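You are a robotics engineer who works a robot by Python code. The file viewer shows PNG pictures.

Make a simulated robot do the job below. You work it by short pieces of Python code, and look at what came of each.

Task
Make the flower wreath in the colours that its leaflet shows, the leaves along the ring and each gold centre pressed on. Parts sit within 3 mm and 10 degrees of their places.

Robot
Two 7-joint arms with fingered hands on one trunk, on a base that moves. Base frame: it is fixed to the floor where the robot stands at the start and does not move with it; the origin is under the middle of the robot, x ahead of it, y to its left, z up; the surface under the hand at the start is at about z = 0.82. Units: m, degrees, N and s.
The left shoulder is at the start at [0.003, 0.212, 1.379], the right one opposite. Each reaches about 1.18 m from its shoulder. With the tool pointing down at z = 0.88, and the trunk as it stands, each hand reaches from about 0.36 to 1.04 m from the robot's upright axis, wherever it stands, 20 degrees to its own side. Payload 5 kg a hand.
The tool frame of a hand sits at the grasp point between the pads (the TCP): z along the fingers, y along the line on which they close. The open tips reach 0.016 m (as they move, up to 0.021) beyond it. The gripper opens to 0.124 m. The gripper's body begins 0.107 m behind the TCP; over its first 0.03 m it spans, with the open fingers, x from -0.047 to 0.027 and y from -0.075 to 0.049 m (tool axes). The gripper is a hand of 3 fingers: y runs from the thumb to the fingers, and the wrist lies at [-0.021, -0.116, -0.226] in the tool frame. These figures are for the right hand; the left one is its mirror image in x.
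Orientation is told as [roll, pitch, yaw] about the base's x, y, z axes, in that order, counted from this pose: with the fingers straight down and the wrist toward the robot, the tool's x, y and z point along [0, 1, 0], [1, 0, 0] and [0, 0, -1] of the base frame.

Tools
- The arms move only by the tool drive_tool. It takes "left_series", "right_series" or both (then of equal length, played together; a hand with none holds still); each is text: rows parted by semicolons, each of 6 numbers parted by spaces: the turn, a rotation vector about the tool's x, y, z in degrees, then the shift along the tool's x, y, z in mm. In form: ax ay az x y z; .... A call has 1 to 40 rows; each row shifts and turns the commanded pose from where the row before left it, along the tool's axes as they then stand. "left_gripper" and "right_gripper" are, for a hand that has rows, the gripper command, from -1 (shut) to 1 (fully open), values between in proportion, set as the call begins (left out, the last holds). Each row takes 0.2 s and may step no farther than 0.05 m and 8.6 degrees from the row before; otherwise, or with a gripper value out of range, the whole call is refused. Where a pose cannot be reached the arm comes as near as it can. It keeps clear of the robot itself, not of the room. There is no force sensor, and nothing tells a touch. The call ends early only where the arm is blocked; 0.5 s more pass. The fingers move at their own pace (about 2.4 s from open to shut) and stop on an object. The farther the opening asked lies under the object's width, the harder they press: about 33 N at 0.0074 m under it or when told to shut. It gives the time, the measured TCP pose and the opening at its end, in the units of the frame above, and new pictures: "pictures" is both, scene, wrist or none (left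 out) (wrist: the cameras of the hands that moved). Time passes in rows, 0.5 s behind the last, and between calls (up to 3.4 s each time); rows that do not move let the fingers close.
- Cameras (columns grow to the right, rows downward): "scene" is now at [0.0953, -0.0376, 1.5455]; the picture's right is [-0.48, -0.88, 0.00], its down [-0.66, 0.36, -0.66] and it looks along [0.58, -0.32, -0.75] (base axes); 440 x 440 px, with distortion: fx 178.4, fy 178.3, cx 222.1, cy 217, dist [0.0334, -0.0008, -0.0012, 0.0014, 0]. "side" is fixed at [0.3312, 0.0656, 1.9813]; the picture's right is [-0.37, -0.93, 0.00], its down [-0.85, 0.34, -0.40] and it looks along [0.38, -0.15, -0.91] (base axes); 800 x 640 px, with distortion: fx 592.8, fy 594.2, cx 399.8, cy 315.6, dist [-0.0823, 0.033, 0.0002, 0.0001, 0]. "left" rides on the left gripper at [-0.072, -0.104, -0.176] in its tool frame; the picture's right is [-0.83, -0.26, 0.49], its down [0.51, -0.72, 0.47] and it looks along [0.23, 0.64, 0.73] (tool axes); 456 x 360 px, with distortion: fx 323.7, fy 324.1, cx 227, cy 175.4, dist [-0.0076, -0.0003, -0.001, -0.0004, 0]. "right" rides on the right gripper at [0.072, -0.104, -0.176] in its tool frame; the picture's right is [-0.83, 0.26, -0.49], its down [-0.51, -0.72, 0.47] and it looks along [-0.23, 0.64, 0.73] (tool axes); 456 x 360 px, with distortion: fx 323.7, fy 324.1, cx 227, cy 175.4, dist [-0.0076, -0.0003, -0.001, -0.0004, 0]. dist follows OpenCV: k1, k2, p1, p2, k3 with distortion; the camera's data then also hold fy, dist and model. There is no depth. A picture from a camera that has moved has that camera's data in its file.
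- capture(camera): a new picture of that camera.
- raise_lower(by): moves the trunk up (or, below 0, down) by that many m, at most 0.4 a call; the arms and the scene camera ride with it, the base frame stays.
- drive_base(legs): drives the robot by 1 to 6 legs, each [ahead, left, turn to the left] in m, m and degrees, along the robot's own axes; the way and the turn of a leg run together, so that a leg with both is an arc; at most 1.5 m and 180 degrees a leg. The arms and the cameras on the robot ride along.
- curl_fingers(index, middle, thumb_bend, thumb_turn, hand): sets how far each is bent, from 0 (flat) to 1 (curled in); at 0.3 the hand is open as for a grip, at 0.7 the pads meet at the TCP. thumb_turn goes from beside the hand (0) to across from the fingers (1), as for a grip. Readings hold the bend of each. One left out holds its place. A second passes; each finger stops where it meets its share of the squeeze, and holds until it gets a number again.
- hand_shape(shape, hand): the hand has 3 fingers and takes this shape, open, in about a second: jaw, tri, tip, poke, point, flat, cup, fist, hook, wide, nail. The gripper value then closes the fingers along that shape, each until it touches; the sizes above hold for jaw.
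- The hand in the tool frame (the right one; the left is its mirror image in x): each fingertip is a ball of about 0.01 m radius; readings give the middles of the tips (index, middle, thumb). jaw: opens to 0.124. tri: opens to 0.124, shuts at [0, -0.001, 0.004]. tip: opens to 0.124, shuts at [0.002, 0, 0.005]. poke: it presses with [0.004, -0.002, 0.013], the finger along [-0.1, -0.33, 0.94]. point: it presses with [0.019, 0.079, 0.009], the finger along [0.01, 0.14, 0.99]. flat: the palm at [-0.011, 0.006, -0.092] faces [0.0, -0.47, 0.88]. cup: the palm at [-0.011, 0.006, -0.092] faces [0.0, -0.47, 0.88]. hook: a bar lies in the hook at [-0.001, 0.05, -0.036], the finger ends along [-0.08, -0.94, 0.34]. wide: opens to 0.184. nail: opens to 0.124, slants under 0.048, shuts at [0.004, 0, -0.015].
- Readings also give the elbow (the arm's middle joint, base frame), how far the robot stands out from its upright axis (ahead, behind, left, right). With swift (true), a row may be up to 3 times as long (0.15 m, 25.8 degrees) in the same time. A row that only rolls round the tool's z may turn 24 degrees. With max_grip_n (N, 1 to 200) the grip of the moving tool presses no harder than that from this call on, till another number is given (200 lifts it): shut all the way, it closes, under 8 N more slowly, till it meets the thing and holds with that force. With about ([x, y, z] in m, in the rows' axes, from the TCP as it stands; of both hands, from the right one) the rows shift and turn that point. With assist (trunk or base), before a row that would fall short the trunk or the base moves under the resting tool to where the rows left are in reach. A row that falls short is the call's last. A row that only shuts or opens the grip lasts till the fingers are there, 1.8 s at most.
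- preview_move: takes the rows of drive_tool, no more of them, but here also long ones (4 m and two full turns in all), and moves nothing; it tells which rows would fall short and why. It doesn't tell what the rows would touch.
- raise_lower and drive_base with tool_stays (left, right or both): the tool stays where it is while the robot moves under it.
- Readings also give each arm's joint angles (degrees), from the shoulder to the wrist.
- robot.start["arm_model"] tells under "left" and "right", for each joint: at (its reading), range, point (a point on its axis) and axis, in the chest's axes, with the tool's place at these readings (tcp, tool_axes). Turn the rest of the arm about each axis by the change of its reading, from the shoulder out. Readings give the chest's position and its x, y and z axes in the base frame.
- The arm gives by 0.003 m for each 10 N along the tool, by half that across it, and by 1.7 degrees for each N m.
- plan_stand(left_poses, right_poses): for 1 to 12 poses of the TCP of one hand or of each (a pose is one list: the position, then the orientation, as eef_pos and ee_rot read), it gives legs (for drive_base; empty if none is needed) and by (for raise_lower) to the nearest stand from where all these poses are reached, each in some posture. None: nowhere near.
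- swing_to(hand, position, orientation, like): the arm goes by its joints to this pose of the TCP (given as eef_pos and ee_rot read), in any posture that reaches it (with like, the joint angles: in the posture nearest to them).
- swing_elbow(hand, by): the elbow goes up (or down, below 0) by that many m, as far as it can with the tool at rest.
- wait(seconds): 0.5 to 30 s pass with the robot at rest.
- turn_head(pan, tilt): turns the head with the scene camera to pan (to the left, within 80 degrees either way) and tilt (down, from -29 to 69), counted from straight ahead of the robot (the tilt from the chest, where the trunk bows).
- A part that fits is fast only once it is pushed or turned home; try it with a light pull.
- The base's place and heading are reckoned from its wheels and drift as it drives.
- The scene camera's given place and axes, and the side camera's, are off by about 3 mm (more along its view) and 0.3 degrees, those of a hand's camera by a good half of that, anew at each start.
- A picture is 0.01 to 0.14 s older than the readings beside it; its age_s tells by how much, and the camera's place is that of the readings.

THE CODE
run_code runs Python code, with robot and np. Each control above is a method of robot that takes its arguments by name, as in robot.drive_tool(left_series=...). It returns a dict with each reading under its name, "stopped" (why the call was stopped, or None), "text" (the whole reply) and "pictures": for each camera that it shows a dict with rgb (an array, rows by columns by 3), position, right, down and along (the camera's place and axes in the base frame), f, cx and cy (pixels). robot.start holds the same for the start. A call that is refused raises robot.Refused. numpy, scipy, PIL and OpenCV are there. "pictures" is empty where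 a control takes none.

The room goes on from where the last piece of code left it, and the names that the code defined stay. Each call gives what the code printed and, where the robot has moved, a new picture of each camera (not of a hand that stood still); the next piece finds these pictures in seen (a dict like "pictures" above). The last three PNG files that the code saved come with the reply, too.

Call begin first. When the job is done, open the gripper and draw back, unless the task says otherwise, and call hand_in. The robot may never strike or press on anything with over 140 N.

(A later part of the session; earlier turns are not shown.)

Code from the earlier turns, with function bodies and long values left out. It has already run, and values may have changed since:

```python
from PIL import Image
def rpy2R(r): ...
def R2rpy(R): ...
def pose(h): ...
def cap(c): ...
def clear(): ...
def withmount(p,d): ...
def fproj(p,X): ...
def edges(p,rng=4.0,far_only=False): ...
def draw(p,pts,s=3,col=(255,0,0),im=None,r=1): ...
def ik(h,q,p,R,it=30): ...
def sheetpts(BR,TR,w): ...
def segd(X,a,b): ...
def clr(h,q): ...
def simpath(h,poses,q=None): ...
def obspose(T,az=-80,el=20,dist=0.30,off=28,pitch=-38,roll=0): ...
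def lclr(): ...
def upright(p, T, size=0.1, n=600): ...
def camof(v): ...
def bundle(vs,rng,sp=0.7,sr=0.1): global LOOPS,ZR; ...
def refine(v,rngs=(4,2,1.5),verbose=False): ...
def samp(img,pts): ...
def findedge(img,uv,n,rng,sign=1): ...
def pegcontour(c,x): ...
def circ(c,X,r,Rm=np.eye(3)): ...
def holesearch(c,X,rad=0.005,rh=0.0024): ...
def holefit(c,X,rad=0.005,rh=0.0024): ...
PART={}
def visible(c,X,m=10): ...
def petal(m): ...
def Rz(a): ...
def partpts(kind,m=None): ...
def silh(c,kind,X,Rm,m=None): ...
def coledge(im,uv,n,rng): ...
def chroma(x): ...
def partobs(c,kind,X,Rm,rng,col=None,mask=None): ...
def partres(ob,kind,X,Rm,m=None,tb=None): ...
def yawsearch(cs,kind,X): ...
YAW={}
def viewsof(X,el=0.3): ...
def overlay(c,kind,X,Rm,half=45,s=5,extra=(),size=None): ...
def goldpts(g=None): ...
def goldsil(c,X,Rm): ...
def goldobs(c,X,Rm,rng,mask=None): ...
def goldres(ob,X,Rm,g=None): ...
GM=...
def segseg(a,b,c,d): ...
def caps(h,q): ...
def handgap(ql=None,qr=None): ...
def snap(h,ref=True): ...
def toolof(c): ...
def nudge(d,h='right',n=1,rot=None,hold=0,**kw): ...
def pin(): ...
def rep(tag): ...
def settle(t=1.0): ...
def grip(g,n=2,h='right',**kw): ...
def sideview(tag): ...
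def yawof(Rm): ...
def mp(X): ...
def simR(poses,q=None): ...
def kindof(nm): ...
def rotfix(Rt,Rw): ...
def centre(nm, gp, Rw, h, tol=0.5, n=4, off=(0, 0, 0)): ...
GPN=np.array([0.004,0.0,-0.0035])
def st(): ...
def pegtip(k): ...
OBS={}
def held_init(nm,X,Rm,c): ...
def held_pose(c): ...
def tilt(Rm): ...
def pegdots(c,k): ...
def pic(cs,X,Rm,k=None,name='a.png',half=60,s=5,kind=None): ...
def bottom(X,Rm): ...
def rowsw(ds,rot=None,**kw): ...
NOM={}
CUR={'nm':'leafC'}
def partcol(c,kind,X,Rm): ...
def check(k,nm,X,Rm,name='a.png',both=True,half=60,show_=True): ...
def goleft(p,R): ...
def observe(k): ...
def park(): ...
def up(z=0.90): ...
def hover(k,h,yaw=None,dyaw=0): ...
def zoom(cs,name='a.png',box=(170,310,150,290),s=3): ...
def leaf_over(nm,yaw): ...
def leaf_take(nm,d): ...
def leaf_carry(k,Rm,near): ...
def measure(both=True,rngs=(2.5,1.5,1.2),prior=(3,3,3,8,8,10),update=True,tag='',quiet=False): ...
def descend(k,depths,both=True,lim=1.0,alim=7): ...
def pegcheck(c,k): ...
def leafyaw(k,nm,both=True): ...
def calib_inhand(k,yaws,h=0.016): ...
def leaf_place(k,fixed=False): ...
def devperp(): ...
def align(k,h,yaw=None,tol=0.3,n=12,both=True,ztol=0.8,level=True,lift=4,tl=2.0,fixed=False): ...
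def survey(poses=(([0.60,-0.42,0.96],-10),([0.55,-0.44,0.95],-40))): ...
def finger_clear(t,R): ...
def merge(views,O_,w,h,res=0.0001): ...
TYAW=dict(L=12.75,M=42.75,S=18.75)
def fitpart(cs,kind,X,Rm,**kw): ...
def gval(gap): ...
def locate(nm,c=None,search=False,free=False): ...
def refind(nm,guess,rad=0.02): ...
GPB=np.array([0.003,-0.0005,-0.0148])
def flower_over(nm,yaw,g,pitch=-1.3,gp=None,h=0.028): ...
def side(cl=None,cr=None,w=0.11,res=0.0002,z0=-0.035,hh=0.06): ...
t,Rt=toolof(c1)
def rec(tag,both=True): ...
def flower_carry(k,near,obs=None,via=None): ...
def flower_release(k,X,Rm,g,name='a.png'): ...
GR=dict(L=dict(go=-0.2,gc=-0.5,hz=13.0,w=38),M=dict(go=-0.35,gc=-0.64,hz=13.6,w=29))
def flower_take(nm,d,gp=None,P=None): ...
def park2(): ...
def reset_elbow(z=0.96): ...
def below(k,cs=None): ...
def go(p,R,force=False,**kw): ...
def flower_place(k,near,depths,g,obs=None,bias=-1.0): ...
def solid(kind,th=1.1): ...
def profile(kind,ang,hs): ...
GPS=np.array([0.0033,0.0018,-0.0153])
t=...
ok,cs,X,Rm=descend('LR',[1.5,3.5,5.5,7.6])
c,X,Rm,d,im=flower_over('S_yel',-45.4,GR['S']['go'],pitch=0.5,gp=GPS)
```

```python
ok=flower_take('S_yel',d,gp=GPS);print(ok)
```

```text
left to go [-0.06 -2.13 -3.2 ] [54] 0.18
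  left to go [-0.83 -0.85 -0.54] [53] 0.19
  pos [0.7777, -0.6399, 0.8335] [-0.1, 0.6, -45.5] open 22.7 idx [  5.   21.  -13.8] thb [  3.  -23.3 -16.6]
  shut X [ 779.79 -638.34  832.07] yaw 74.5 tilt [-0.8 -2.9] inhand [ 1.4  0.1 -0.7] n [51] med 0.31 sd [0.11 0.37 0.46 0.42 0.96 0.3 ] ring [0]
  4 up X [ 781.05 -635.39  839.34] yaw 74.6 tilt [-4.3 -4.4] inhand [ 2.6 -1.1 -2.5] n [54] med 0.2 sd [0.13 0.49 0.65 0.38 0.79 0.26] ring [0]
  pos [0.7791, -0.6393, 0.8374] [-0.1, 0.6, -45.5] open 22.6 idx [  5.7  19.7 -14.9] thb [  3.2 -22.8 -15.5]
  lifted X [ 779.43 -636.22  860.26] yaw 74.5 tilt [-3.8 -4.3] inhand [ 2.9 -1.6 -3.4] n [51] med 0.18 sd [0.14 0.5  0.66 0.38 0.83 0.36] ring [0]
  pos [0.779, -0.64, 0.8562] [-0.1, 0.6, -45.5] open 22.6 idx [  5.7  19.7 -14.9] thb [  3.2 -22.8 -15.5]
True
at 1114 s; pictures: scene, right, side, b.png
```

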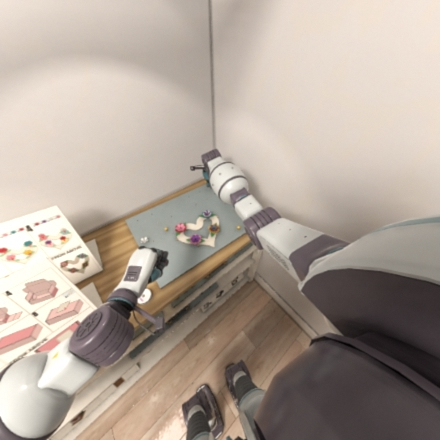

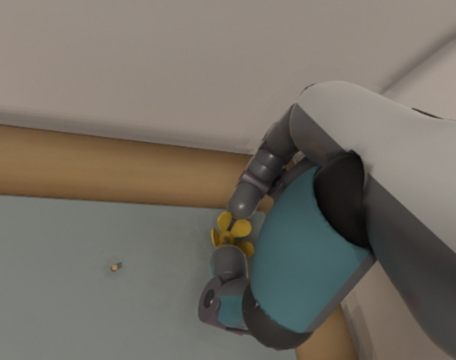

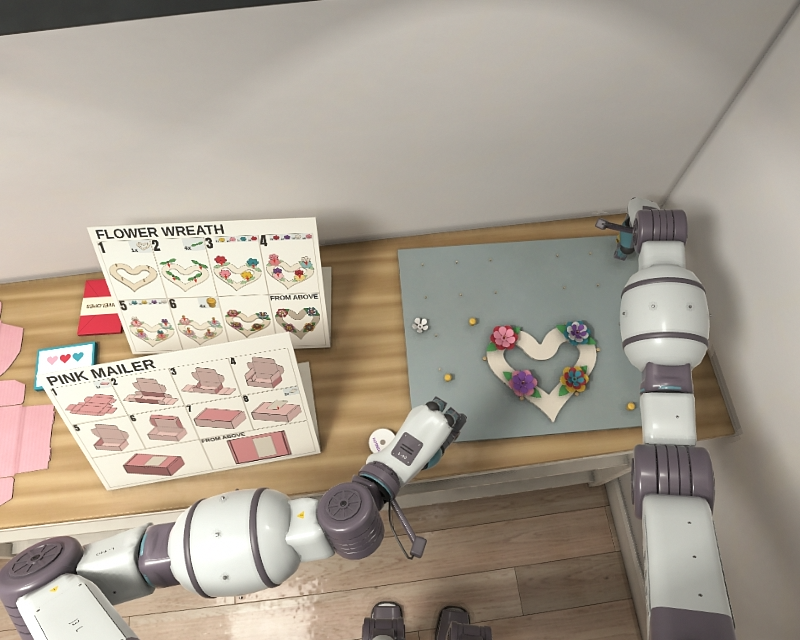

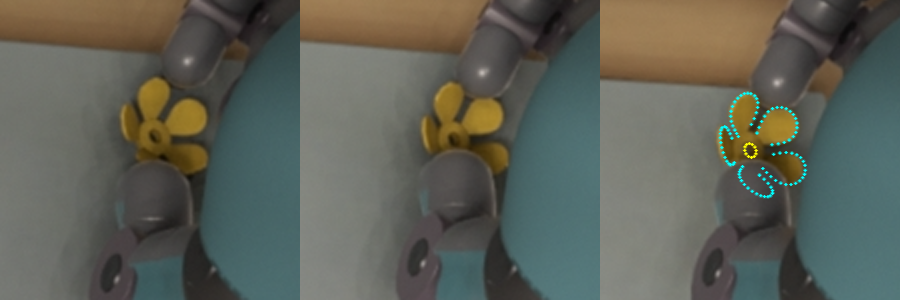

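```python
up(0.90);go([0.70,-0.52,0.90],-40)
measure(False);reset_elbow()
cs,X,Rm=flower_carry('LL',-17,obs='LL2')
ok,cs,X,Rm=align('LL',0.004,yaw=TYAW['S']+3,tol=1.0,ztol=1.2)
if ok: ok,cs,X,Rm=align('LL',0.0012,yaw=TYAW['S']+3)
print(ok);st();pic(cs,X,Rm,'LL',half=65)
```

```text
X [ 702.07 -518.39  901.73] yaw 81.2 tilt [-8.5 -4.5] inhand [ 2.2 -0.2 -1.4] n [43] med 0.16 sd [0.28 0.78 1.04 0.48 0.75 0.49] ring [0]
   elbow v -0.289 z 0.960, wrist v -0.235
  left [0.5974, -0.1291, 0.892] leaflet 0.098 gap 0.086
   X [ 570.53 -290.52  870.2 ] yaw 88.1 tilt [-7.1 -2.6] inhand [2.1 1.2 0.6] n [45, 24] med 0.21 sd [0.1  0.15 0.19 0.39 0.61 0.31] ring [107, 109]
   err [-0.26  0.37 -5.36] yaw 87.0 tilt [-6.6 -2. ] inhand [ 2.3  0.9 -0. ] n [48, 33] med 0.17
   err [-0.16 -0.06 -1.44] yaw 92.5 tilt [-0.7 -0.2] inhand [ 2.3  0.9 -0.2] n [45, 34] med 0.2
   err [1.28 0.56 0.26] yaw 92.7 tilt [-0.1 -0. ] inhand [ 2.2  0.8 -0.3] n [44, 33] med 0.14
   err [ 0.29  0.29 -0.32] yaw 92.7 tilt [ 0.4 -0.2] inhand [ 2.3  0.7 -0.5] n [45, 33] med 0.14
   err [ 0.36  0.34 -3.15] yaw 92.8 tilt [ 0.8 -0.2] inhand [ 2.2  0.6 -0.5] n [44, 37] med 0.15
   err [-0.7   0.05  0.2 ] yaw 93.0 tilt [ 0.3 -0.3] inhand [ 2.   0.9 -0. ] n [43, 41] med 0.2
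   err [0.03 0.49 0.62] yaw 92.8 tilt [ 0.6 -0.1] inhand [ 2.   0.9 -0.1] n [44, 36] med 0.16
   err [-0.66 -0.55 -0.46] yaw 92.5 tilt [-0.5 -0.9] inhand [ 2.2  0.9 -0.1] n [45, 37] med 0.18
   err [ 0.61  0.48 -0.71] yaw 92.6 tilt [ 0.2 -0.5] inhand [ 2.2  0.9 -0.2] n [48, 33] med 0.14
   err [-0.66 -0.13  0.26] yaw 92.5 tilt [ 0.3 -0. ] inhand [ 2.2  0.7 -0.4] n [47, 38] med 0.14
   err [ 0.77 -0.35  0.06] yaw 92.8 tilt [ 1.  -0.3] inhand [ 2.   0.9 -0.2] n [42, 30] med 0.15
   err [-0.    0.48 -0.14] yaw 92.3 tilt [-0.2 -0.7] inhand [2.1 1.1 0.1] n [45, 38] med 0.15
   err [-1.02  0.49  0.03] yaw 92.5 tilt [-0.4 -0.5] inhand [ 2.3  0.8 -0.4] n [41, 35] med 0.15
   err [ 0.55 -0.61 -0.3 ] yaw 92.2 tilt [-0.2 -0.4] inhand [ 2.2  1.  -0.1] n [42, 43] med 0.2
   err [-0.14  0.57  0.66] yaw 94.2 tilt [-0.   0.4] inhand [ 2.2  0.9 -0.2] n [47, 33] med 0.18
   err [ 0.31 -0.07  0.26] yaw 94.1 tilt [0.6 0.5] inhand [ 2.   1.  -0.1] n [48, 36] med 0.16
True
  pos [0.5691, -0.2914, 0.8621] [-4.7, 3.9, -23.7] open 22.6 idx [  5.4  20.9 -15.2] thb [  2.4 -22.3 -16.9]
at 1159 s; pictures: scene, right, left, side, a.png
```

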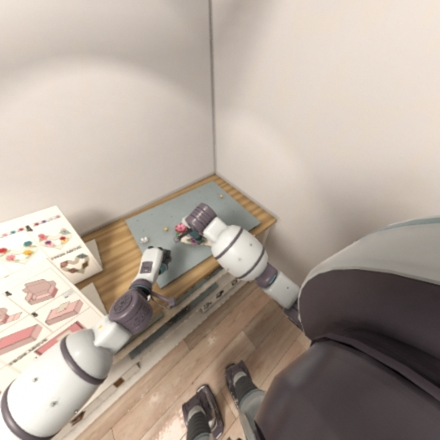

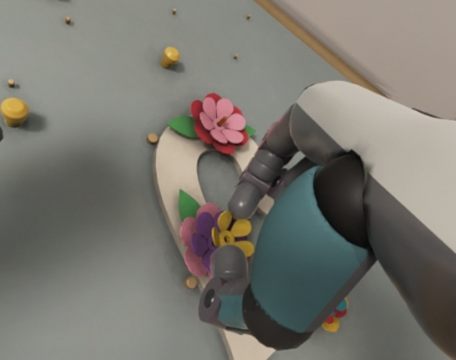

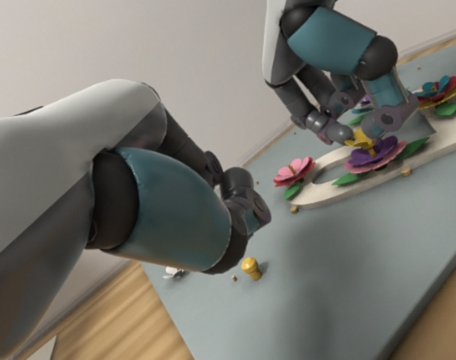

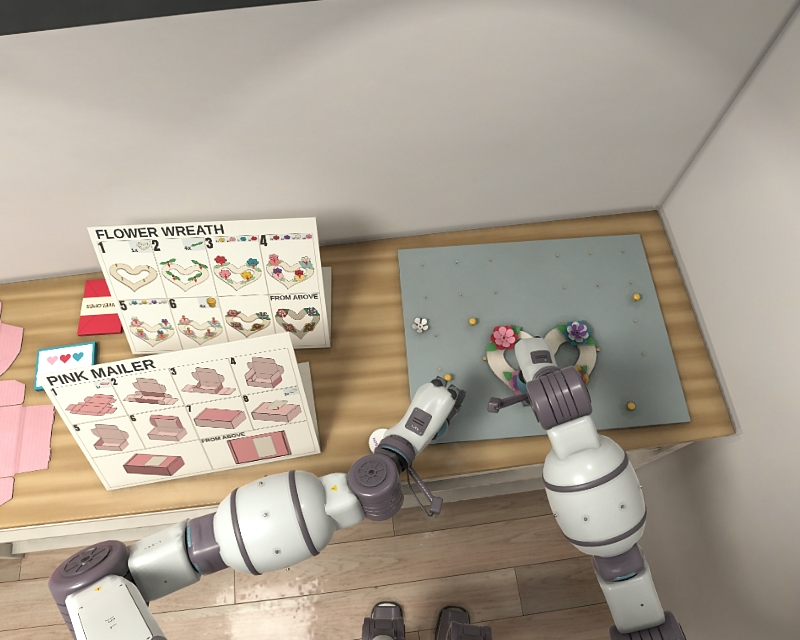

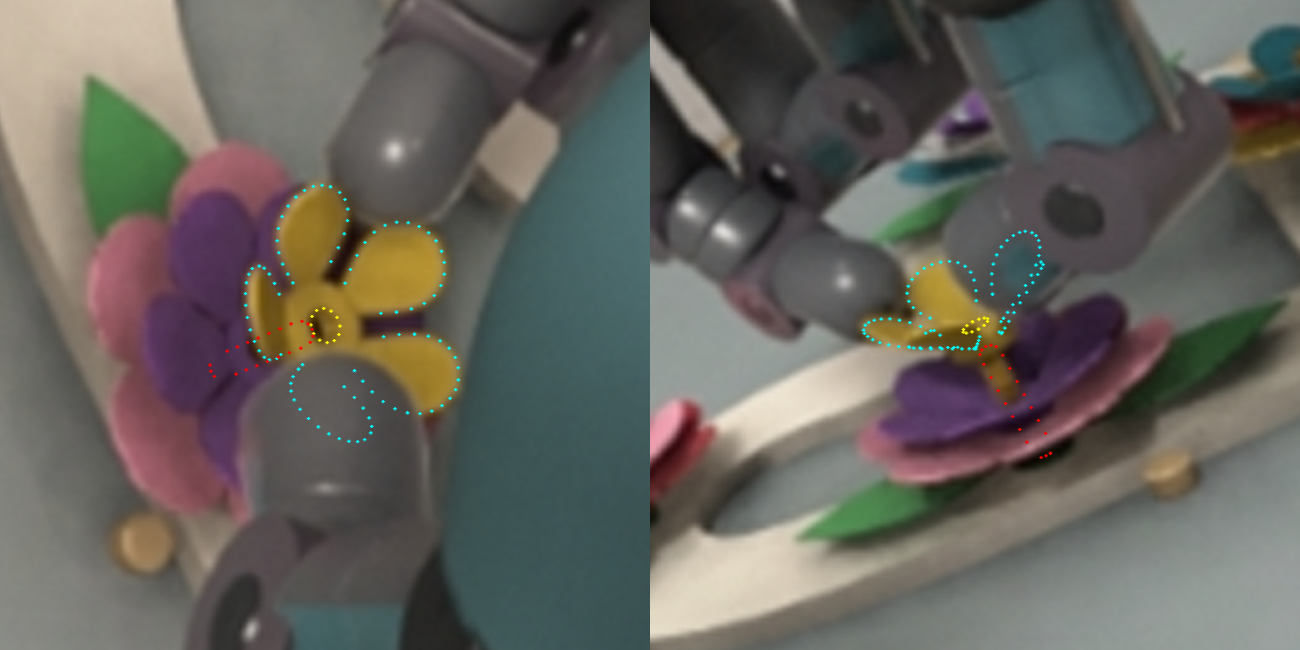

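```python
pic(cs[1:],X,Rm,'LL',half=25,s=16)
```

```text
at 1159 s; pictures: a.png
```

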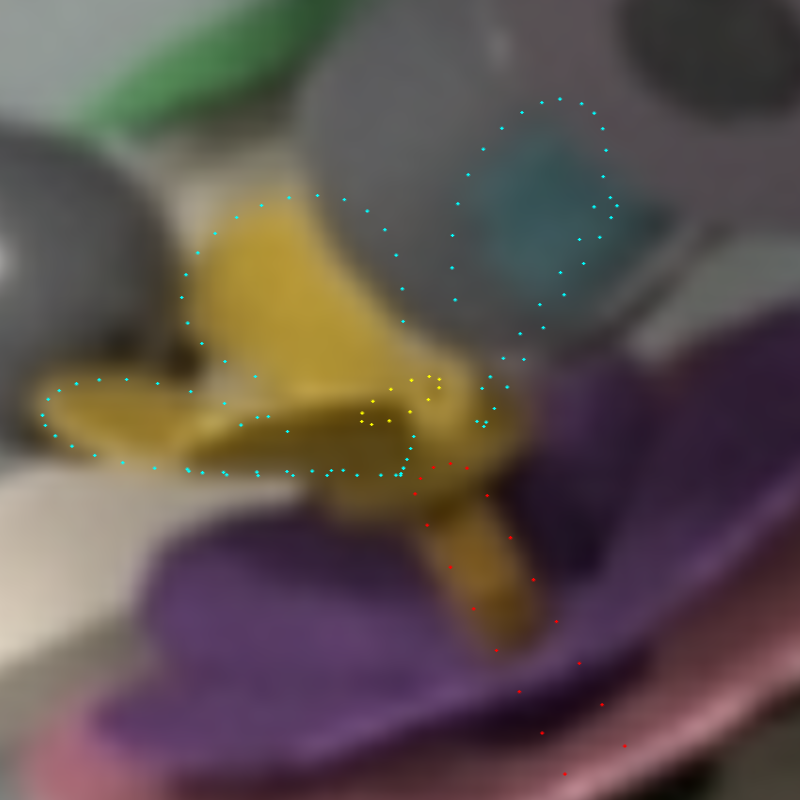

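```python
ok,cs,X,Rm=descend('LL',[1.5,3.5,5.5,7.6])
if ok: flower_release('LL',X,Rm,-0.5);below('LL')
else: pic(cs,X,Rm,'LL',half=65)
print(ok)
```

```text
off [-0.17  0.27 -2.15] shift [0.09 0.1  0.24] turn 1.2 open 0.0226 [52, 33] 0.15
   off [-0.07  0.06 -3.38] shift [ 0.19 -0.09 -0.14] turn 0.7 open 0.0226 [49, 36] 0.18
   off [-0.39  0.44 -4.92] shift [ 0.28 -0.4  -0.62] turn 0.4 open 0.0226 [48, 32] 0.13
   off [-0.2   0.01 -6.74] shift [ 0.2  -0.14 -0.19] turn 0.7 open 0.0226 [53, 26] 0.18
 placed S_yel on LL xy off [-0.36  0.58] z over ring 17.17 yaw 89.2 tilt [0.3 0.2] {'n': [64, 51], 'med': 0.2, 'sd': array([0.07, 0.09, 0.1 , 0.33, 0.36, 0.24])}
  petal error -1.6
  leaf error 0.5 [13, 24] 0.16
   L_pink z 7.9 petal error 0.6 [-0.1  0.5] [45, 48] 0.13
   M_pur z 11.9 petal error -0.8 [0.1 0.6] [43, 37] 0.12
True
at 1169 s; pictures: scene, right, side, a.png
```

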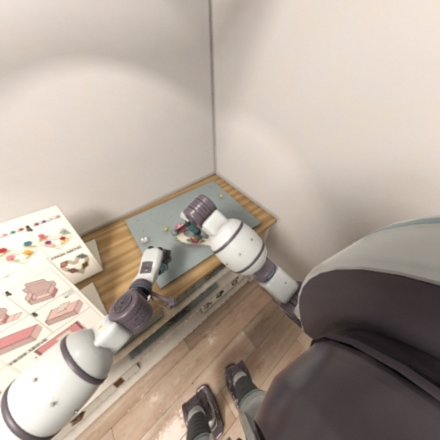

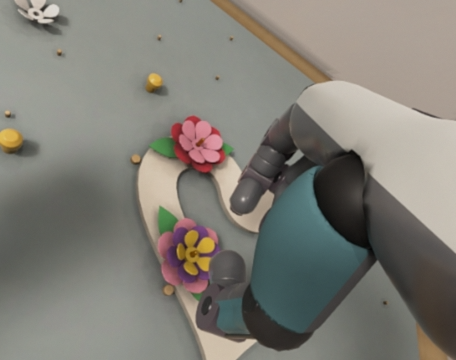

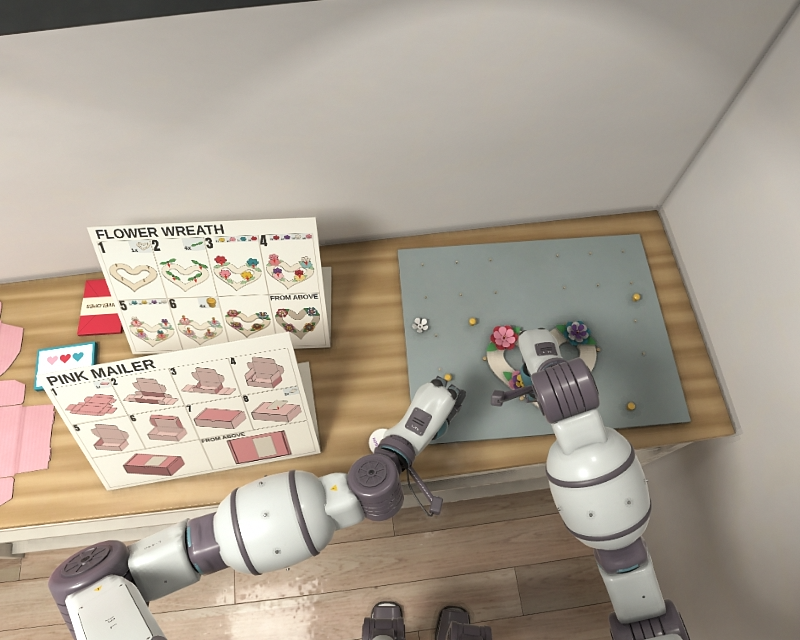

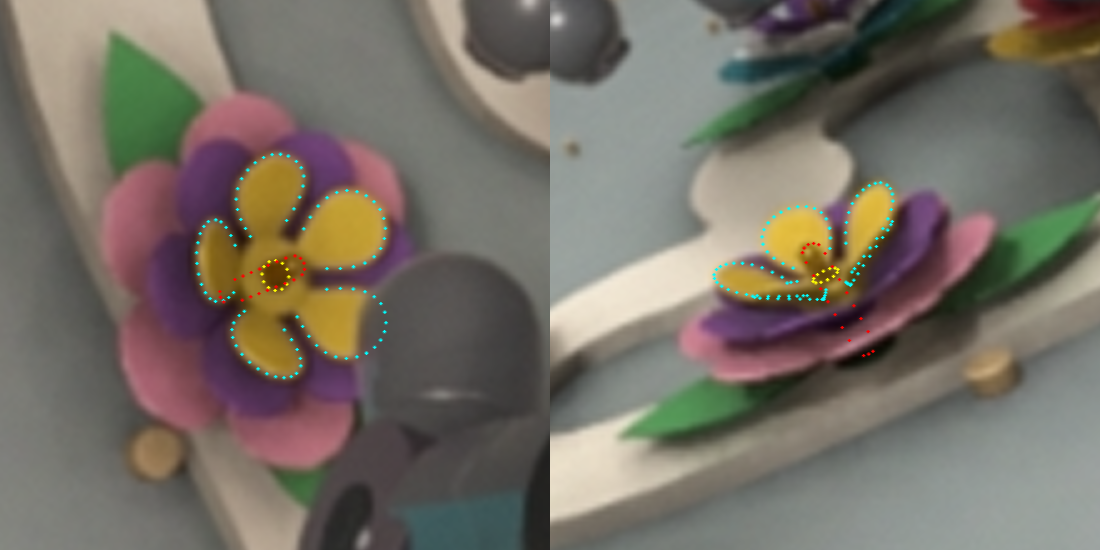

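```python
up(0.90);park2()
print(PART['S_wht'],YAW['S_wht'])
c,X,Rm,d,im=flower_over('S_wht',-29.5,GR['S']['go'],pitch=0.5,gp=GPS)
Image.fromarray(im).save('a.png');print(d,clear())
```

```text
parked [0.5094, -0.0012, 0.9176]
[ 0.7675 -0.1477  0.832 ] 6.5130496311070285
  seen [ 767.294  -147.4358  831.9926] 6.7 [69] 0.14
  S_wht [ 767.8 -147.5  832.7] yaw 6.5 [64] 0.13 ring 0 err [-0.57 -0.1  -0.81] [0.2 0.1 0.1]
  S_wht [ 768.3 -147.7  832.5] yaw 6.4 [60] 0.13 ring 0 err [-0.21  1.16 -0.08] [0.3 0.1 0.1]
  S_wht [ 768.1 -148.6  832.8] yaw 6.7 [61] 0.14 ring 0 err [-0.58 -0.26 -0.1 ] [ 0.3 -0.   0.1]
  pos [0.7649, -0.1498, 0.8451] [-0.2, 0.3, -29.7] open 32.3 idx [  4.1  26.2 -14.1] thb [  2.9 -27.  -17.4]
[-0.5757 -0.2615 -0.0957] elbow v -0.189 z 0.979, wrist v 0.054
at 1179 s; pictures: scene, right, left, side, a.png
```

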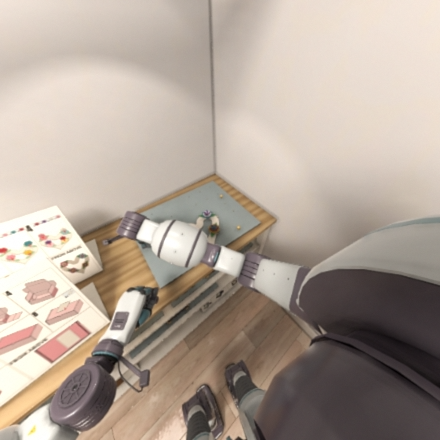

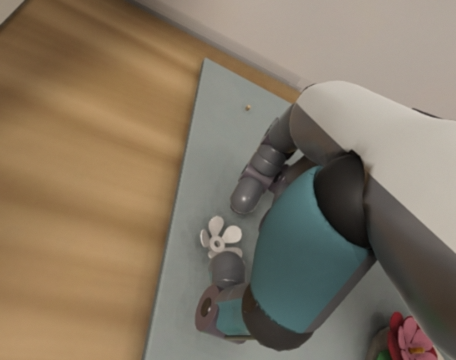

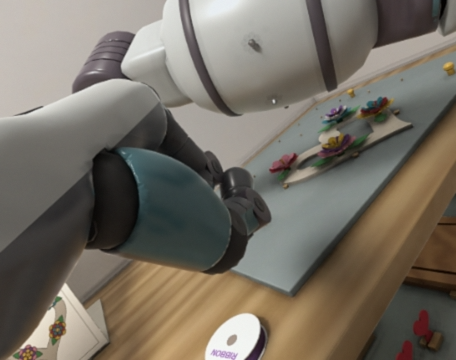

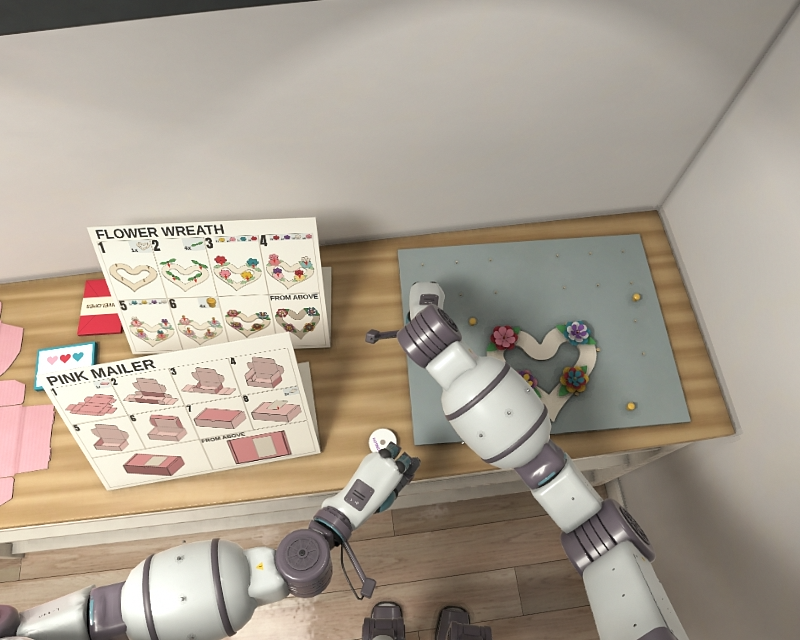

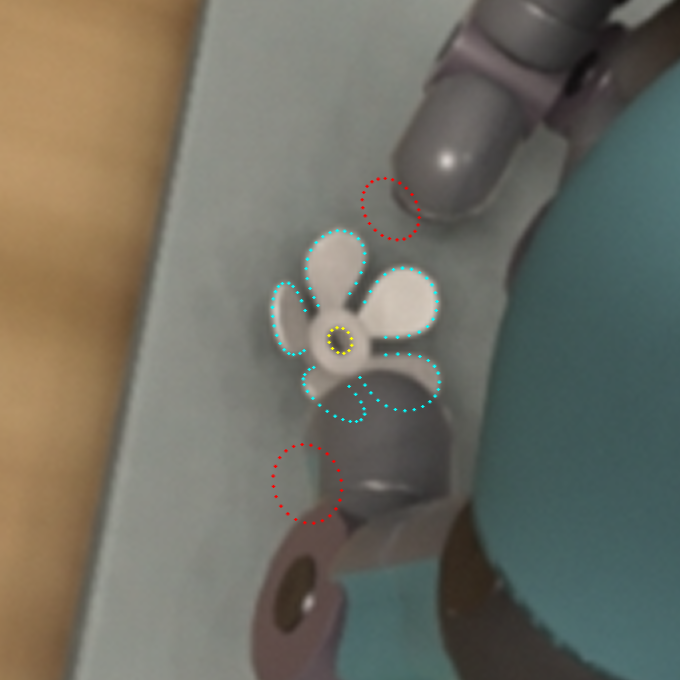

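```python
ok=flower_take('S_wht',d,gp=GPS);print(ok)
```

```text
left to go [-0.32 -0.53 -3.01] [64] 0.14
  left to go [-0.11  0.97 -0.4 ] [72] 0.18
  pos [0.7639, -0.151, 0.8328] [-0.2, 0.3, -29.7] open 23.7 idx [  5.1  21.1 -14.9] thb [  2.6 -21.7 -17.3]
  shut X [ 767.88 -147.98  833.66] yaw 7.1 tilt [-3.1  2.8] inhand [ 4.8  1.  -0.7] n [61] med 0.1 sd [0.16 0.29 0.41 0.44 0.65 0.24] ring [0]
  4 up X [ 766.5  -145.33  838.41] yaw 5.9 tilt [-3.4  5.1] inhand [ 5.2  0.5 -1.2] n [60] med 0.09 sd [0.21 0.39 0.56 0.48 0.74 0.27] ring [0]
  pos [0.7636, -0.1517, 0.8368] [-0.2, 0.3, -29.6] open 23.3 idx [  5.1  21.1 -14.9] thb [  3.3 -21.6 -17. ]
  lifted X [ 767.15 -147.41  858.29] yaw 5.7 tilt [-3.4  5. ] inhand [ 5.2  0.6 -1.1] n [61] med 0.11 sd [0.22 0.4  0.57 0.48 0.72 0.29] ring [0]
  pos [0.7643, -0.1522, 0.8588] [-0.2, 0.3, -29.6] open 23.3 idx [  5.1  21.1 -14.9] thb [  3.3 -21.6 -17. ]
True
at 1189 s; pictures: scene, right, side, b.png
```

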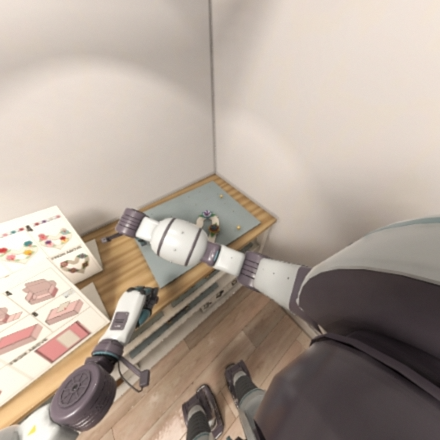

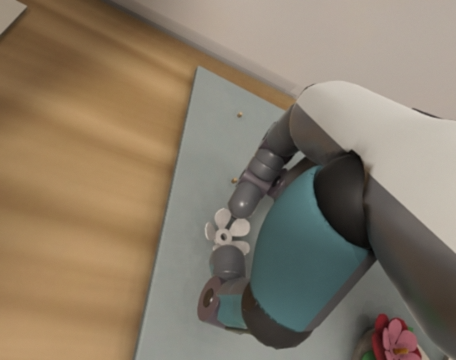

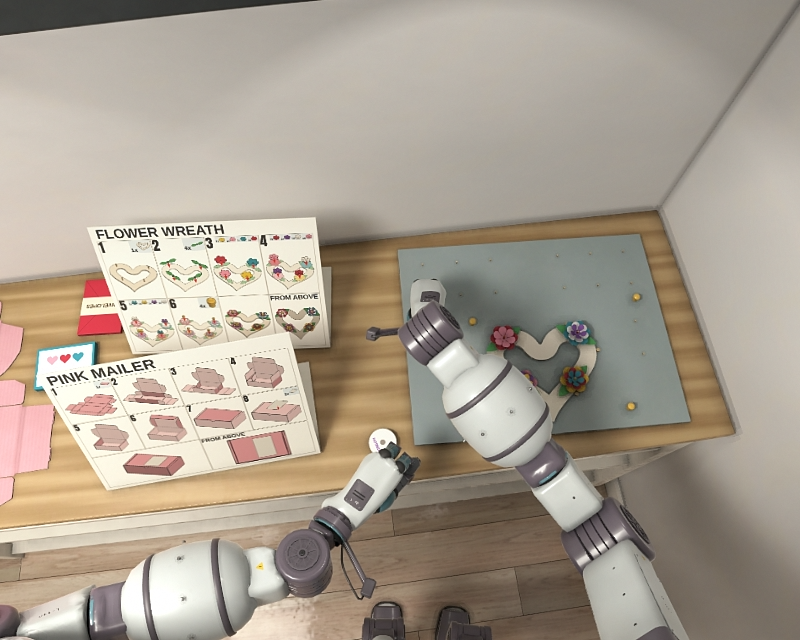

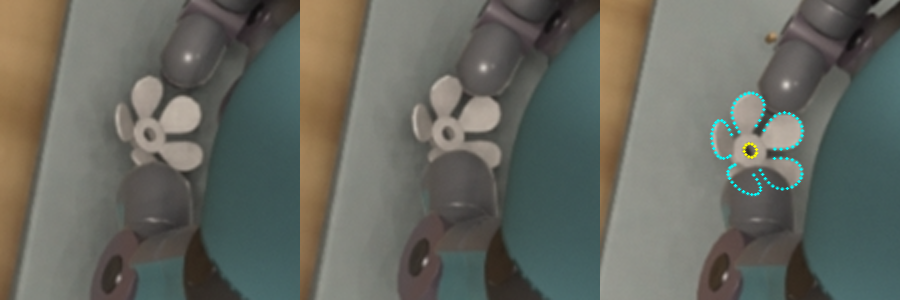

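```python
cs,X,Rm=flower_carry('UL',-17)
ok,cs,X,Rm=align('UL',0.004,yaw=TYAW['S']+1,tol=1.0,ztol=1.2)
if ok: ok,cs,X,Rm=align('UL',0.0012,yaw=TYAW['S']+1)
print(ok);st();pic(cs,X,Rm,'UL',half=45,s=7)
```

```text
left [0.6792, -0.1549, 0.8847] leaflet 0.064 gap 0.079
   X [ 672.13 -296.16  871.82] yaw 20.0 tilt [-5.   4.2] inhand [ 4.5  1.1 -0.3] n [52, 40] med 0.16 sd [0.09 0.1  0.12 0.34 0.49 0.29] ring [66, 79]
   err [ 0.5   0.46 -6.63] yaw 19.7 tilt [-4.4  4.1] inhand [ 4.6  0.9 -0.7] n [54, 34] med 0.17
   err [ 0.53 -0.56  0.35] yaw 19.5 tilt [ 1.1 -0.1] inhand [ 4.6  0.7 -1. ] n [62, 29] med 0.18
   err [ 0.42 -0.61 -2.38] yaw 19.5 tilt [ 0.7 -0.3] inhand [ 4.7  0.7 -0.9] n [58, 36] med 0.17
   err [ 1.24 -0.55 -0.15] yaw 18.1 tilt [3.5 0.1] inhand [ 4.8  1.  -0.7] n [53, 33] med 0.13
   err [-0.53 -0.38  0.08] yaw 19.6 tilt [-0.7  0.4] inhand [ 4.7  1.2 -0.5] n [51, 32] med 0.12
   err [-0.41 -0.8  -0.36] yaw 21.0 tilt [-2.7 -0.4] inhand [ 5.3  0.7 -0.6] n [45, 34] med 0.17
   err [-0.18 -0.8  -1.16] yaw 20.0 tilt [0.6 0.8] inhand [ 5.2  0.7 -0.7] n [57, 33] med 0.13
   err [0.1  0.43 0.94] yaw 20.1 tilt [-0.1  0. ] inhand [ 5.2  0.8 -0.5] n [56, 33] med 0.15
   err [-0.69  0.35  0.34] yaw 20.2 tilt [-0.1  0.3] inhand [ 5.3  0.6 -0.9] n [62, 31] med 0.14
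   err [ 0.8   0.57 -0.12] yaw 20.1 tilt [0.2 0.6] inhand [ 5.1  0.8 -0.6] n [54, 31] med 0.11
   err [-0.02 -0.22  0.09] yaw 19.9 tilt [0.6 0.4] inhand [ 5.2  0.7 -0.7] n [53, 31] med 0.12
True
  pos [0.6702, -0.3011, 0.8624] [2.5, 5.2, -16.0] open 22.8 idx [  4.6  20.9 -15.3] thb [  3.4 -22.2 -16.5]
at 1220 s; pictures: scene, right, left, side, a.png
```

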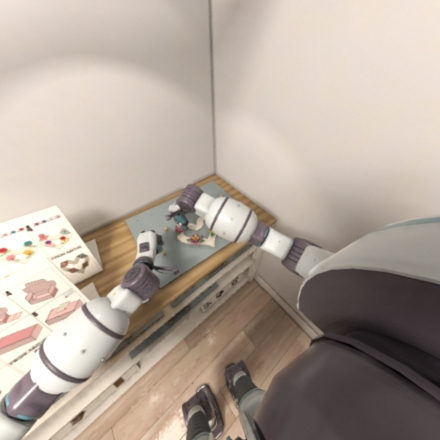

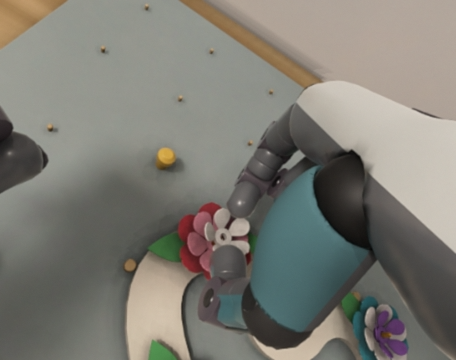

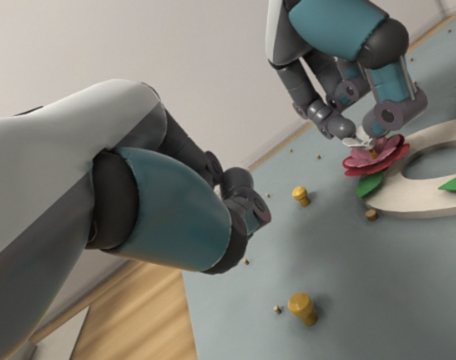

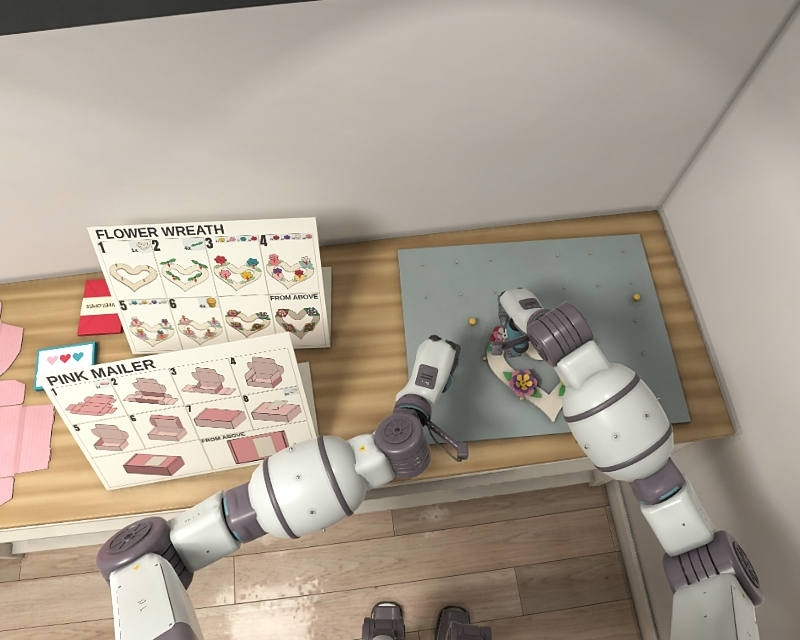

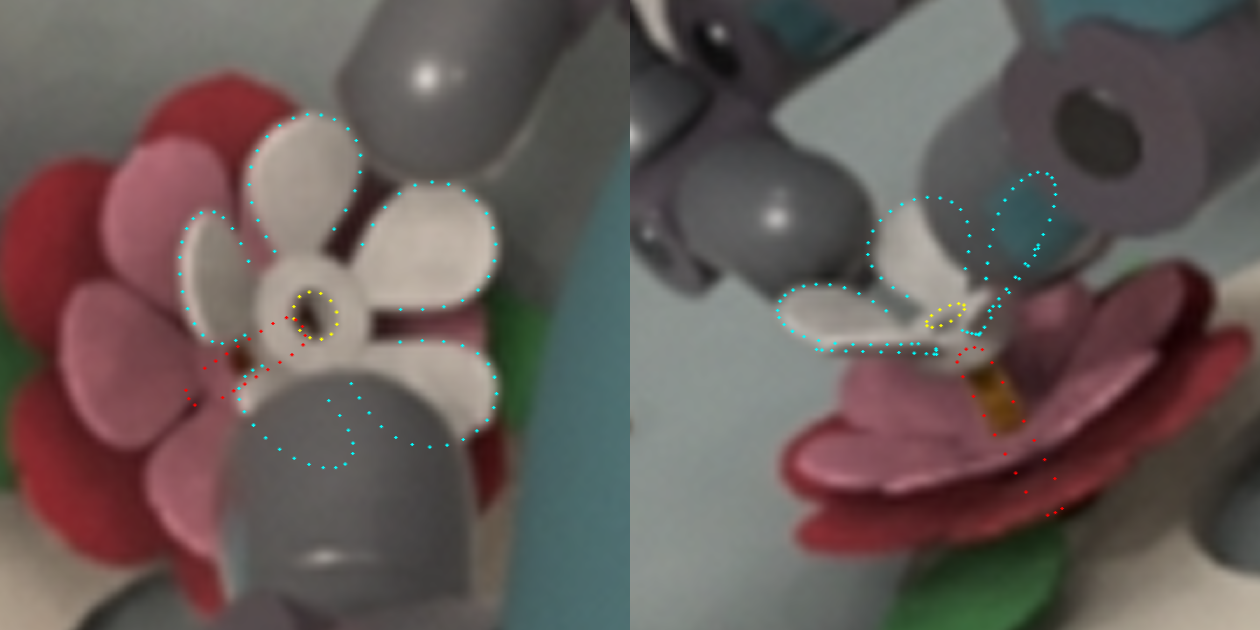

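```python
ok,cs,X,Rm=descend('UL',[1.5,3.5,5.5,7.6])
if ok: flower_release('UL',X,Rm,-0.5);below('UL')
else: pic(cs,X,Rm,'UL',half=65)
print(ok)
```

```text
off [ 0.28  0.23 -2.2 ] shift [-0.03  0.2   0.32] turn 1.5 open 0.0228 [60, 35] 0.12
   off [ 0.24  0.03 -3.59] shift [-0.06  0.11  0.19] turn 0.6 open 0.0228 [61, 35] 0.13
   off [ 0.23  0.02 -5.52] shift [-0.19  0.25  0.42] turn 0.5 open 0.0228 [59, 32] 0.16
   off [ 0.25 -0.01 -6.78] shift [-0.01  0.03  0.02] turn 0.7 open 0.0228 [59, 29] 0.17
 placed S_wht on UL xy off [-0.15 -0.38] z over ring 16.57 yaw 14.7 tilt [0.  0.3] {'n': [65, 42], 'med': 0.13, 'sd': array([0.07, 0.08, 0.1 , 0.34, 0.34, 0.2 ])}
  petal error -4.1
  leaf error 0.7 [15, 15] 0.09
   L_red z 7.6 petal error -1.1 [-0.1 -0.1] [32, 40] 0.16
   M_pink z 11.8 petal error 4.4 [-0.5  0.4] [55, 50] 0.13
True
at 1230 s; pictures: scene, right, side, a.png
```

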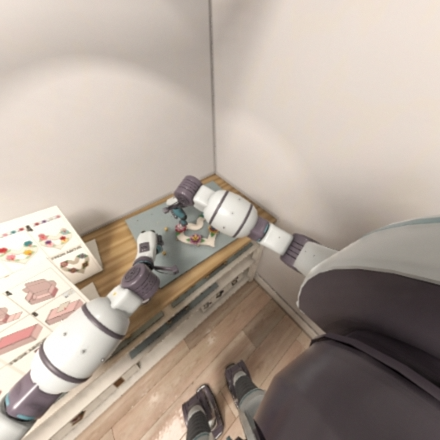

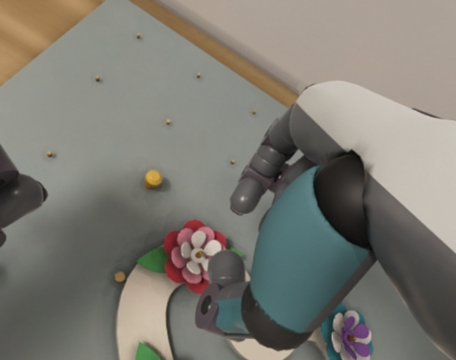

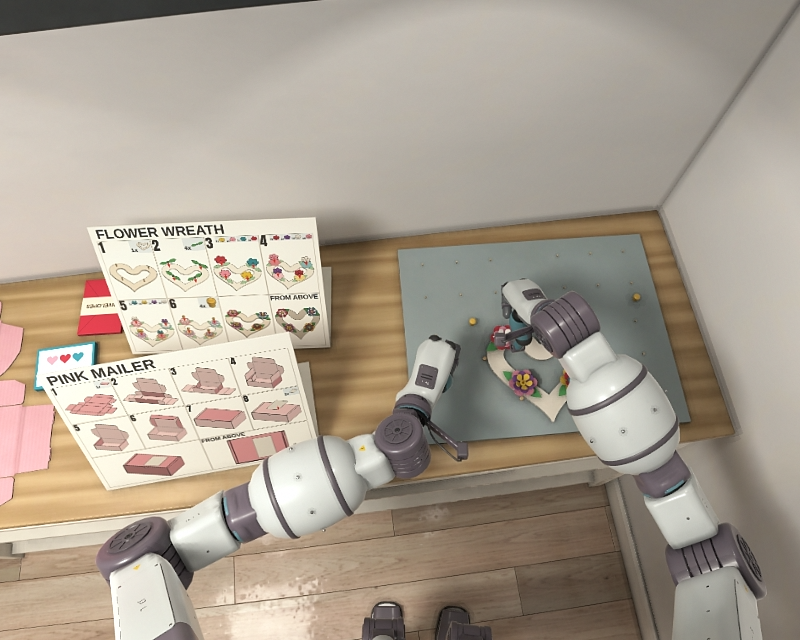

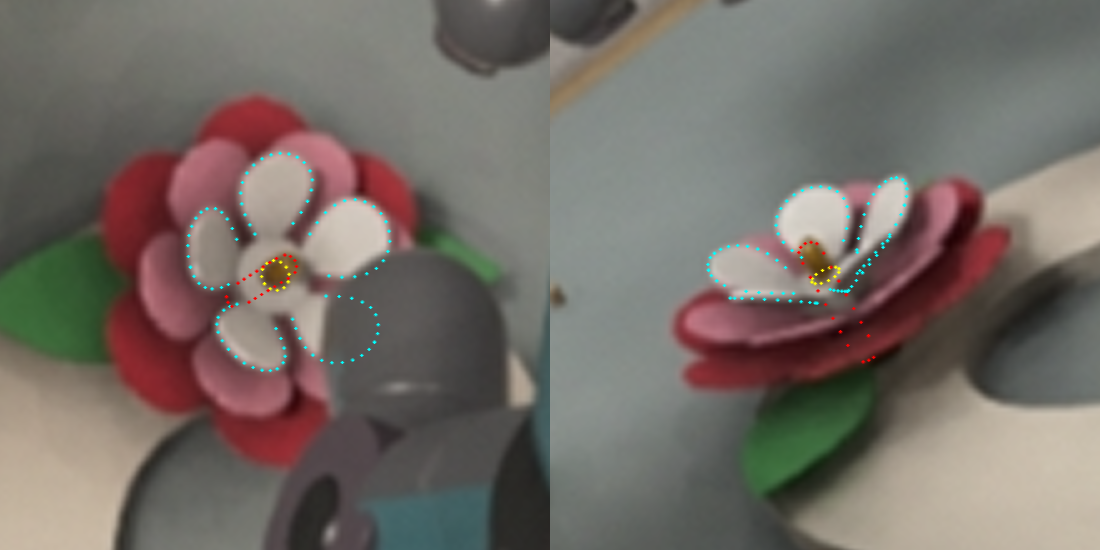

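```python
print(GM);print({k:v for k,v in PART.items() if k[0]=='g'});print({k:v for k,v in NOM.items() if k[0]=='g'})
print({k:(v[0].round(3),np.round(R2rpy(v[1]),1)) for k,v in OBS.items()})
cs=[snap('right'),snap('left')]
CUR['nm']='g3'
X,Rm,inf=fitpart(cs,'g',PART['g3'],np.eye(3),rngs=(3,2,1.5,1.2),prior=(3,3,3,5,5,1));print(X,tilt(Rm),inf)
pic(cs,X,Rm,kind='g',half=25,s=12)
```

```text
[ 4.5908  9.7228  6.3765  6.9116 15.4206  3.8866 18.5237]
{'g1': array([ 0.652, -0.606,  0.828]), 'g2': array([ 0.448, -0.472,  0.828]), 'g3': array([ 0.7335, -0.253 ,  0.828 ]), 'g4': array([ 0.6399, -0.1555,  0.828 ])}
{}
{'LR': (array([ 0.581, -0.262,  0.884]), array([ -0., -33., -54.])), 'LL': (array([ 0.611, -0.161,  0.88 ]), array([  0., -33., -48.])), 'UR': (array([ 0.651, -0.283,  0.901]), array([ -0., -33., -54.])), 'UL': (array([ 0.679, -0.155,  0.884]), array([ -0., -33., -36.])), 'LL2': (array([ 0.597, -0.129,  0.893]), array([  0., -35., -50.]))}
[ 0.7322 -0.2523  0.8278] [ 0.9395 -0.233 ] {'n': [39, 65], 'med': 0.11, 'sd': array([0.11, 0.09, 0.09, 0.51, 0.76, 1.  ])}
at 1230 s; pictures: a.png
```

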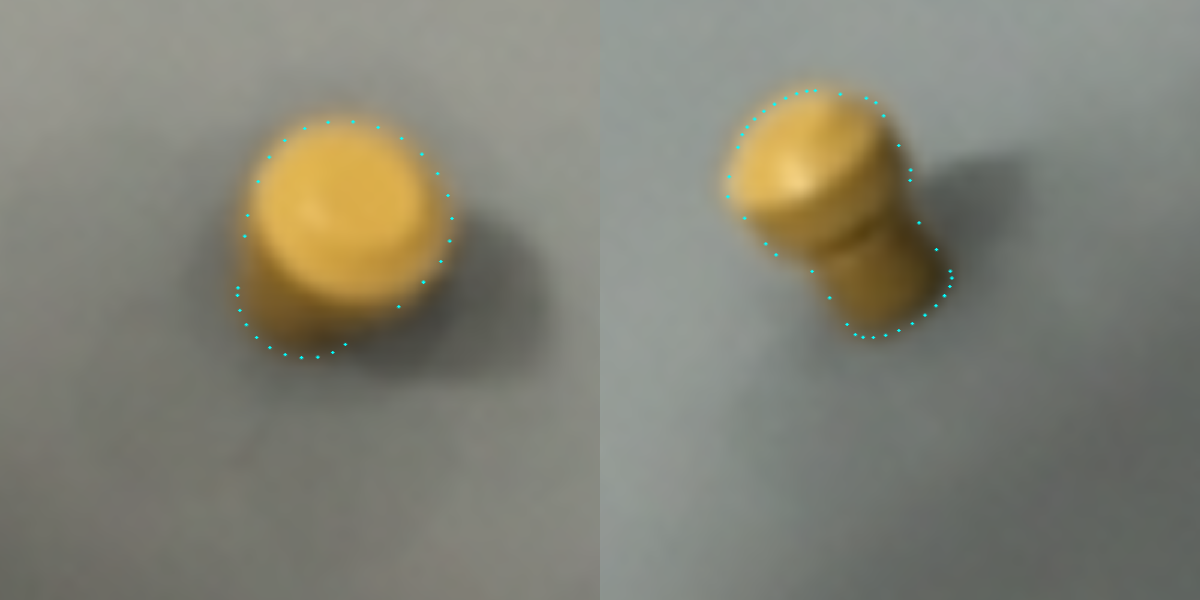

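```python
print(GPN,GPB)
PART['g3']=np.array([0.7324,-0.2524,0.828])
up(0.90)
p,R=obspose(PART['g3']+[0,0,0.012],az=-88,el=20,dist=0.30)
print(p,R2rpy(R))
p0,R0_=pose('left');goleft(p0+[0,0,0.02],R0_)
try:
    goleft(p+[0,0,0.02],R);print(lclr(),handgap())
except Exception as e: print(e)
```

```text
[ 0.004   0.     -0.0035] [ 0.003  -0.0005 -0.0148]
[ 0.8442 -0.1338  0.8679] [  0. -38. -74.]
left unsafe 0.086 -0.095
at 1231 s; pictures: scene, left, side
```

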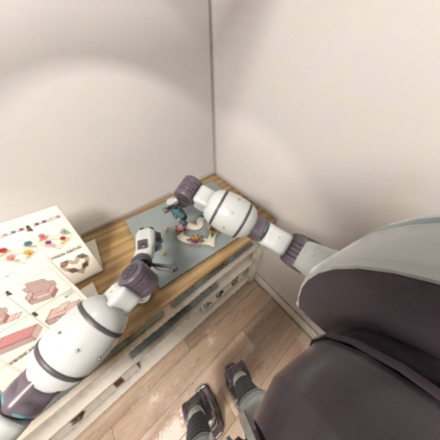

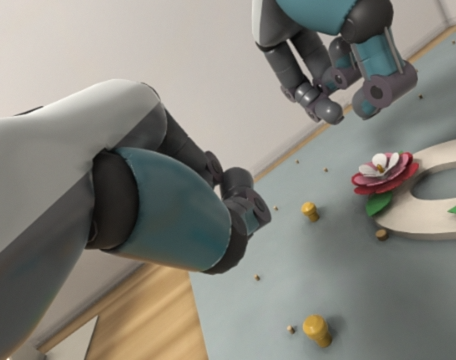

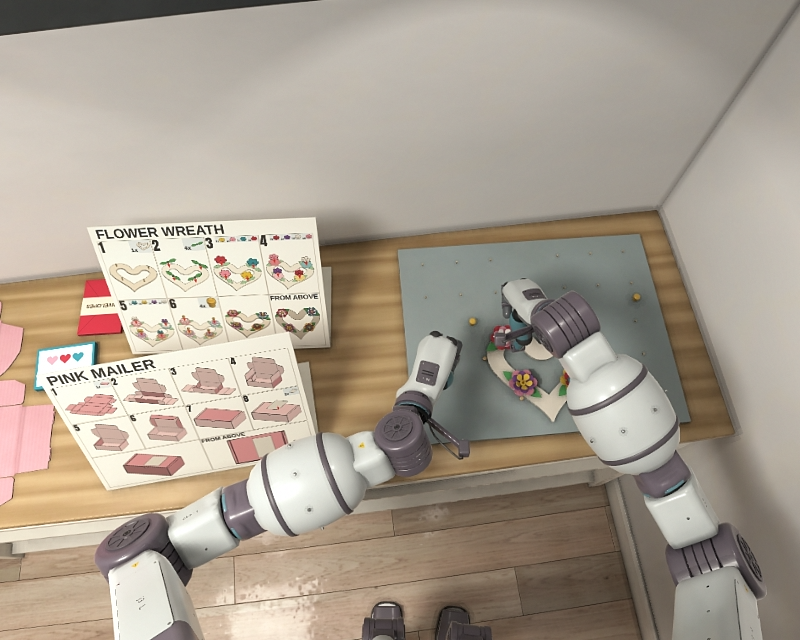

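```python
observe('UL')
def gloc(nm,cs,search=False,zs=0.02):
    CUR['nm']=nm
    return fitpart(cs,'g',PART[nm],np.eye(3),rngs=(6,4,2,1.5,1.2) if search else (3,2,1.5,1.2),prior=[10,10,zs,.02,.02,1])
Rw=rpy2R([0,-1.3,-20])
go(PART['g3']-Rw@GPN+[0,0,0.07],Rw,grip=-0.70);settle(0.8)
go(PART['g3']-Rw@GPN+[0,0,0.028],Rw);settle(1.0);st();print(handgap())
cs=[snap('right'),snap('left')]
X,Rm,inf=gloc('g3',cs,zs=1);t,Rt=toolof(cs[0]);print(X,inf,(X-t-Rt@GPN)*1000,[c['n'] for c in cs])
pic(cs,X,Rm,kind='g',half=50,s=6)
```

```text
left [0.6782, -0.1541, 0.886] leaflet 0.065 gap 0.079
  go [0.73, -0.2578, 0.8968] [0.0, -1.5, -20.1] elbow v -0.330 z 1.00 wrist v -0.146 gap 0.029 leaflet 0.206 limit 35
Traceback (most recent call last):
  File "code96", line 7, in <module>
    go(PART['g3']-Rw@GPN+[0,0,0.028],Rw);settle(1.0);st();print(handgap())
    ~~^^^^^^^^^^^^^^^^^^^^^^^^^^^^^^^^^^
  File "code73", line 10, in go
    if not force and (ev<-0.45 or wv<WV or hg<0.015 or lf<0.03 or lim<2): raise RuntimeError('unsafe '+msg+str(q.round()))
                                                                          ^^^^^^^^^^^^^^^^^^^^^^^^^^^^^^^^^^^^^^^^^^^^^^^^
RuntimeError: unsafe elbow v -0.287 z 0.99 wrist v -0.079 gap 0.001 leaflet 0.208 limit 37[ 35.  21. -40.  97.  12. -74.  37.]
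at 1234 s; pictures: scene, right, left, side
```

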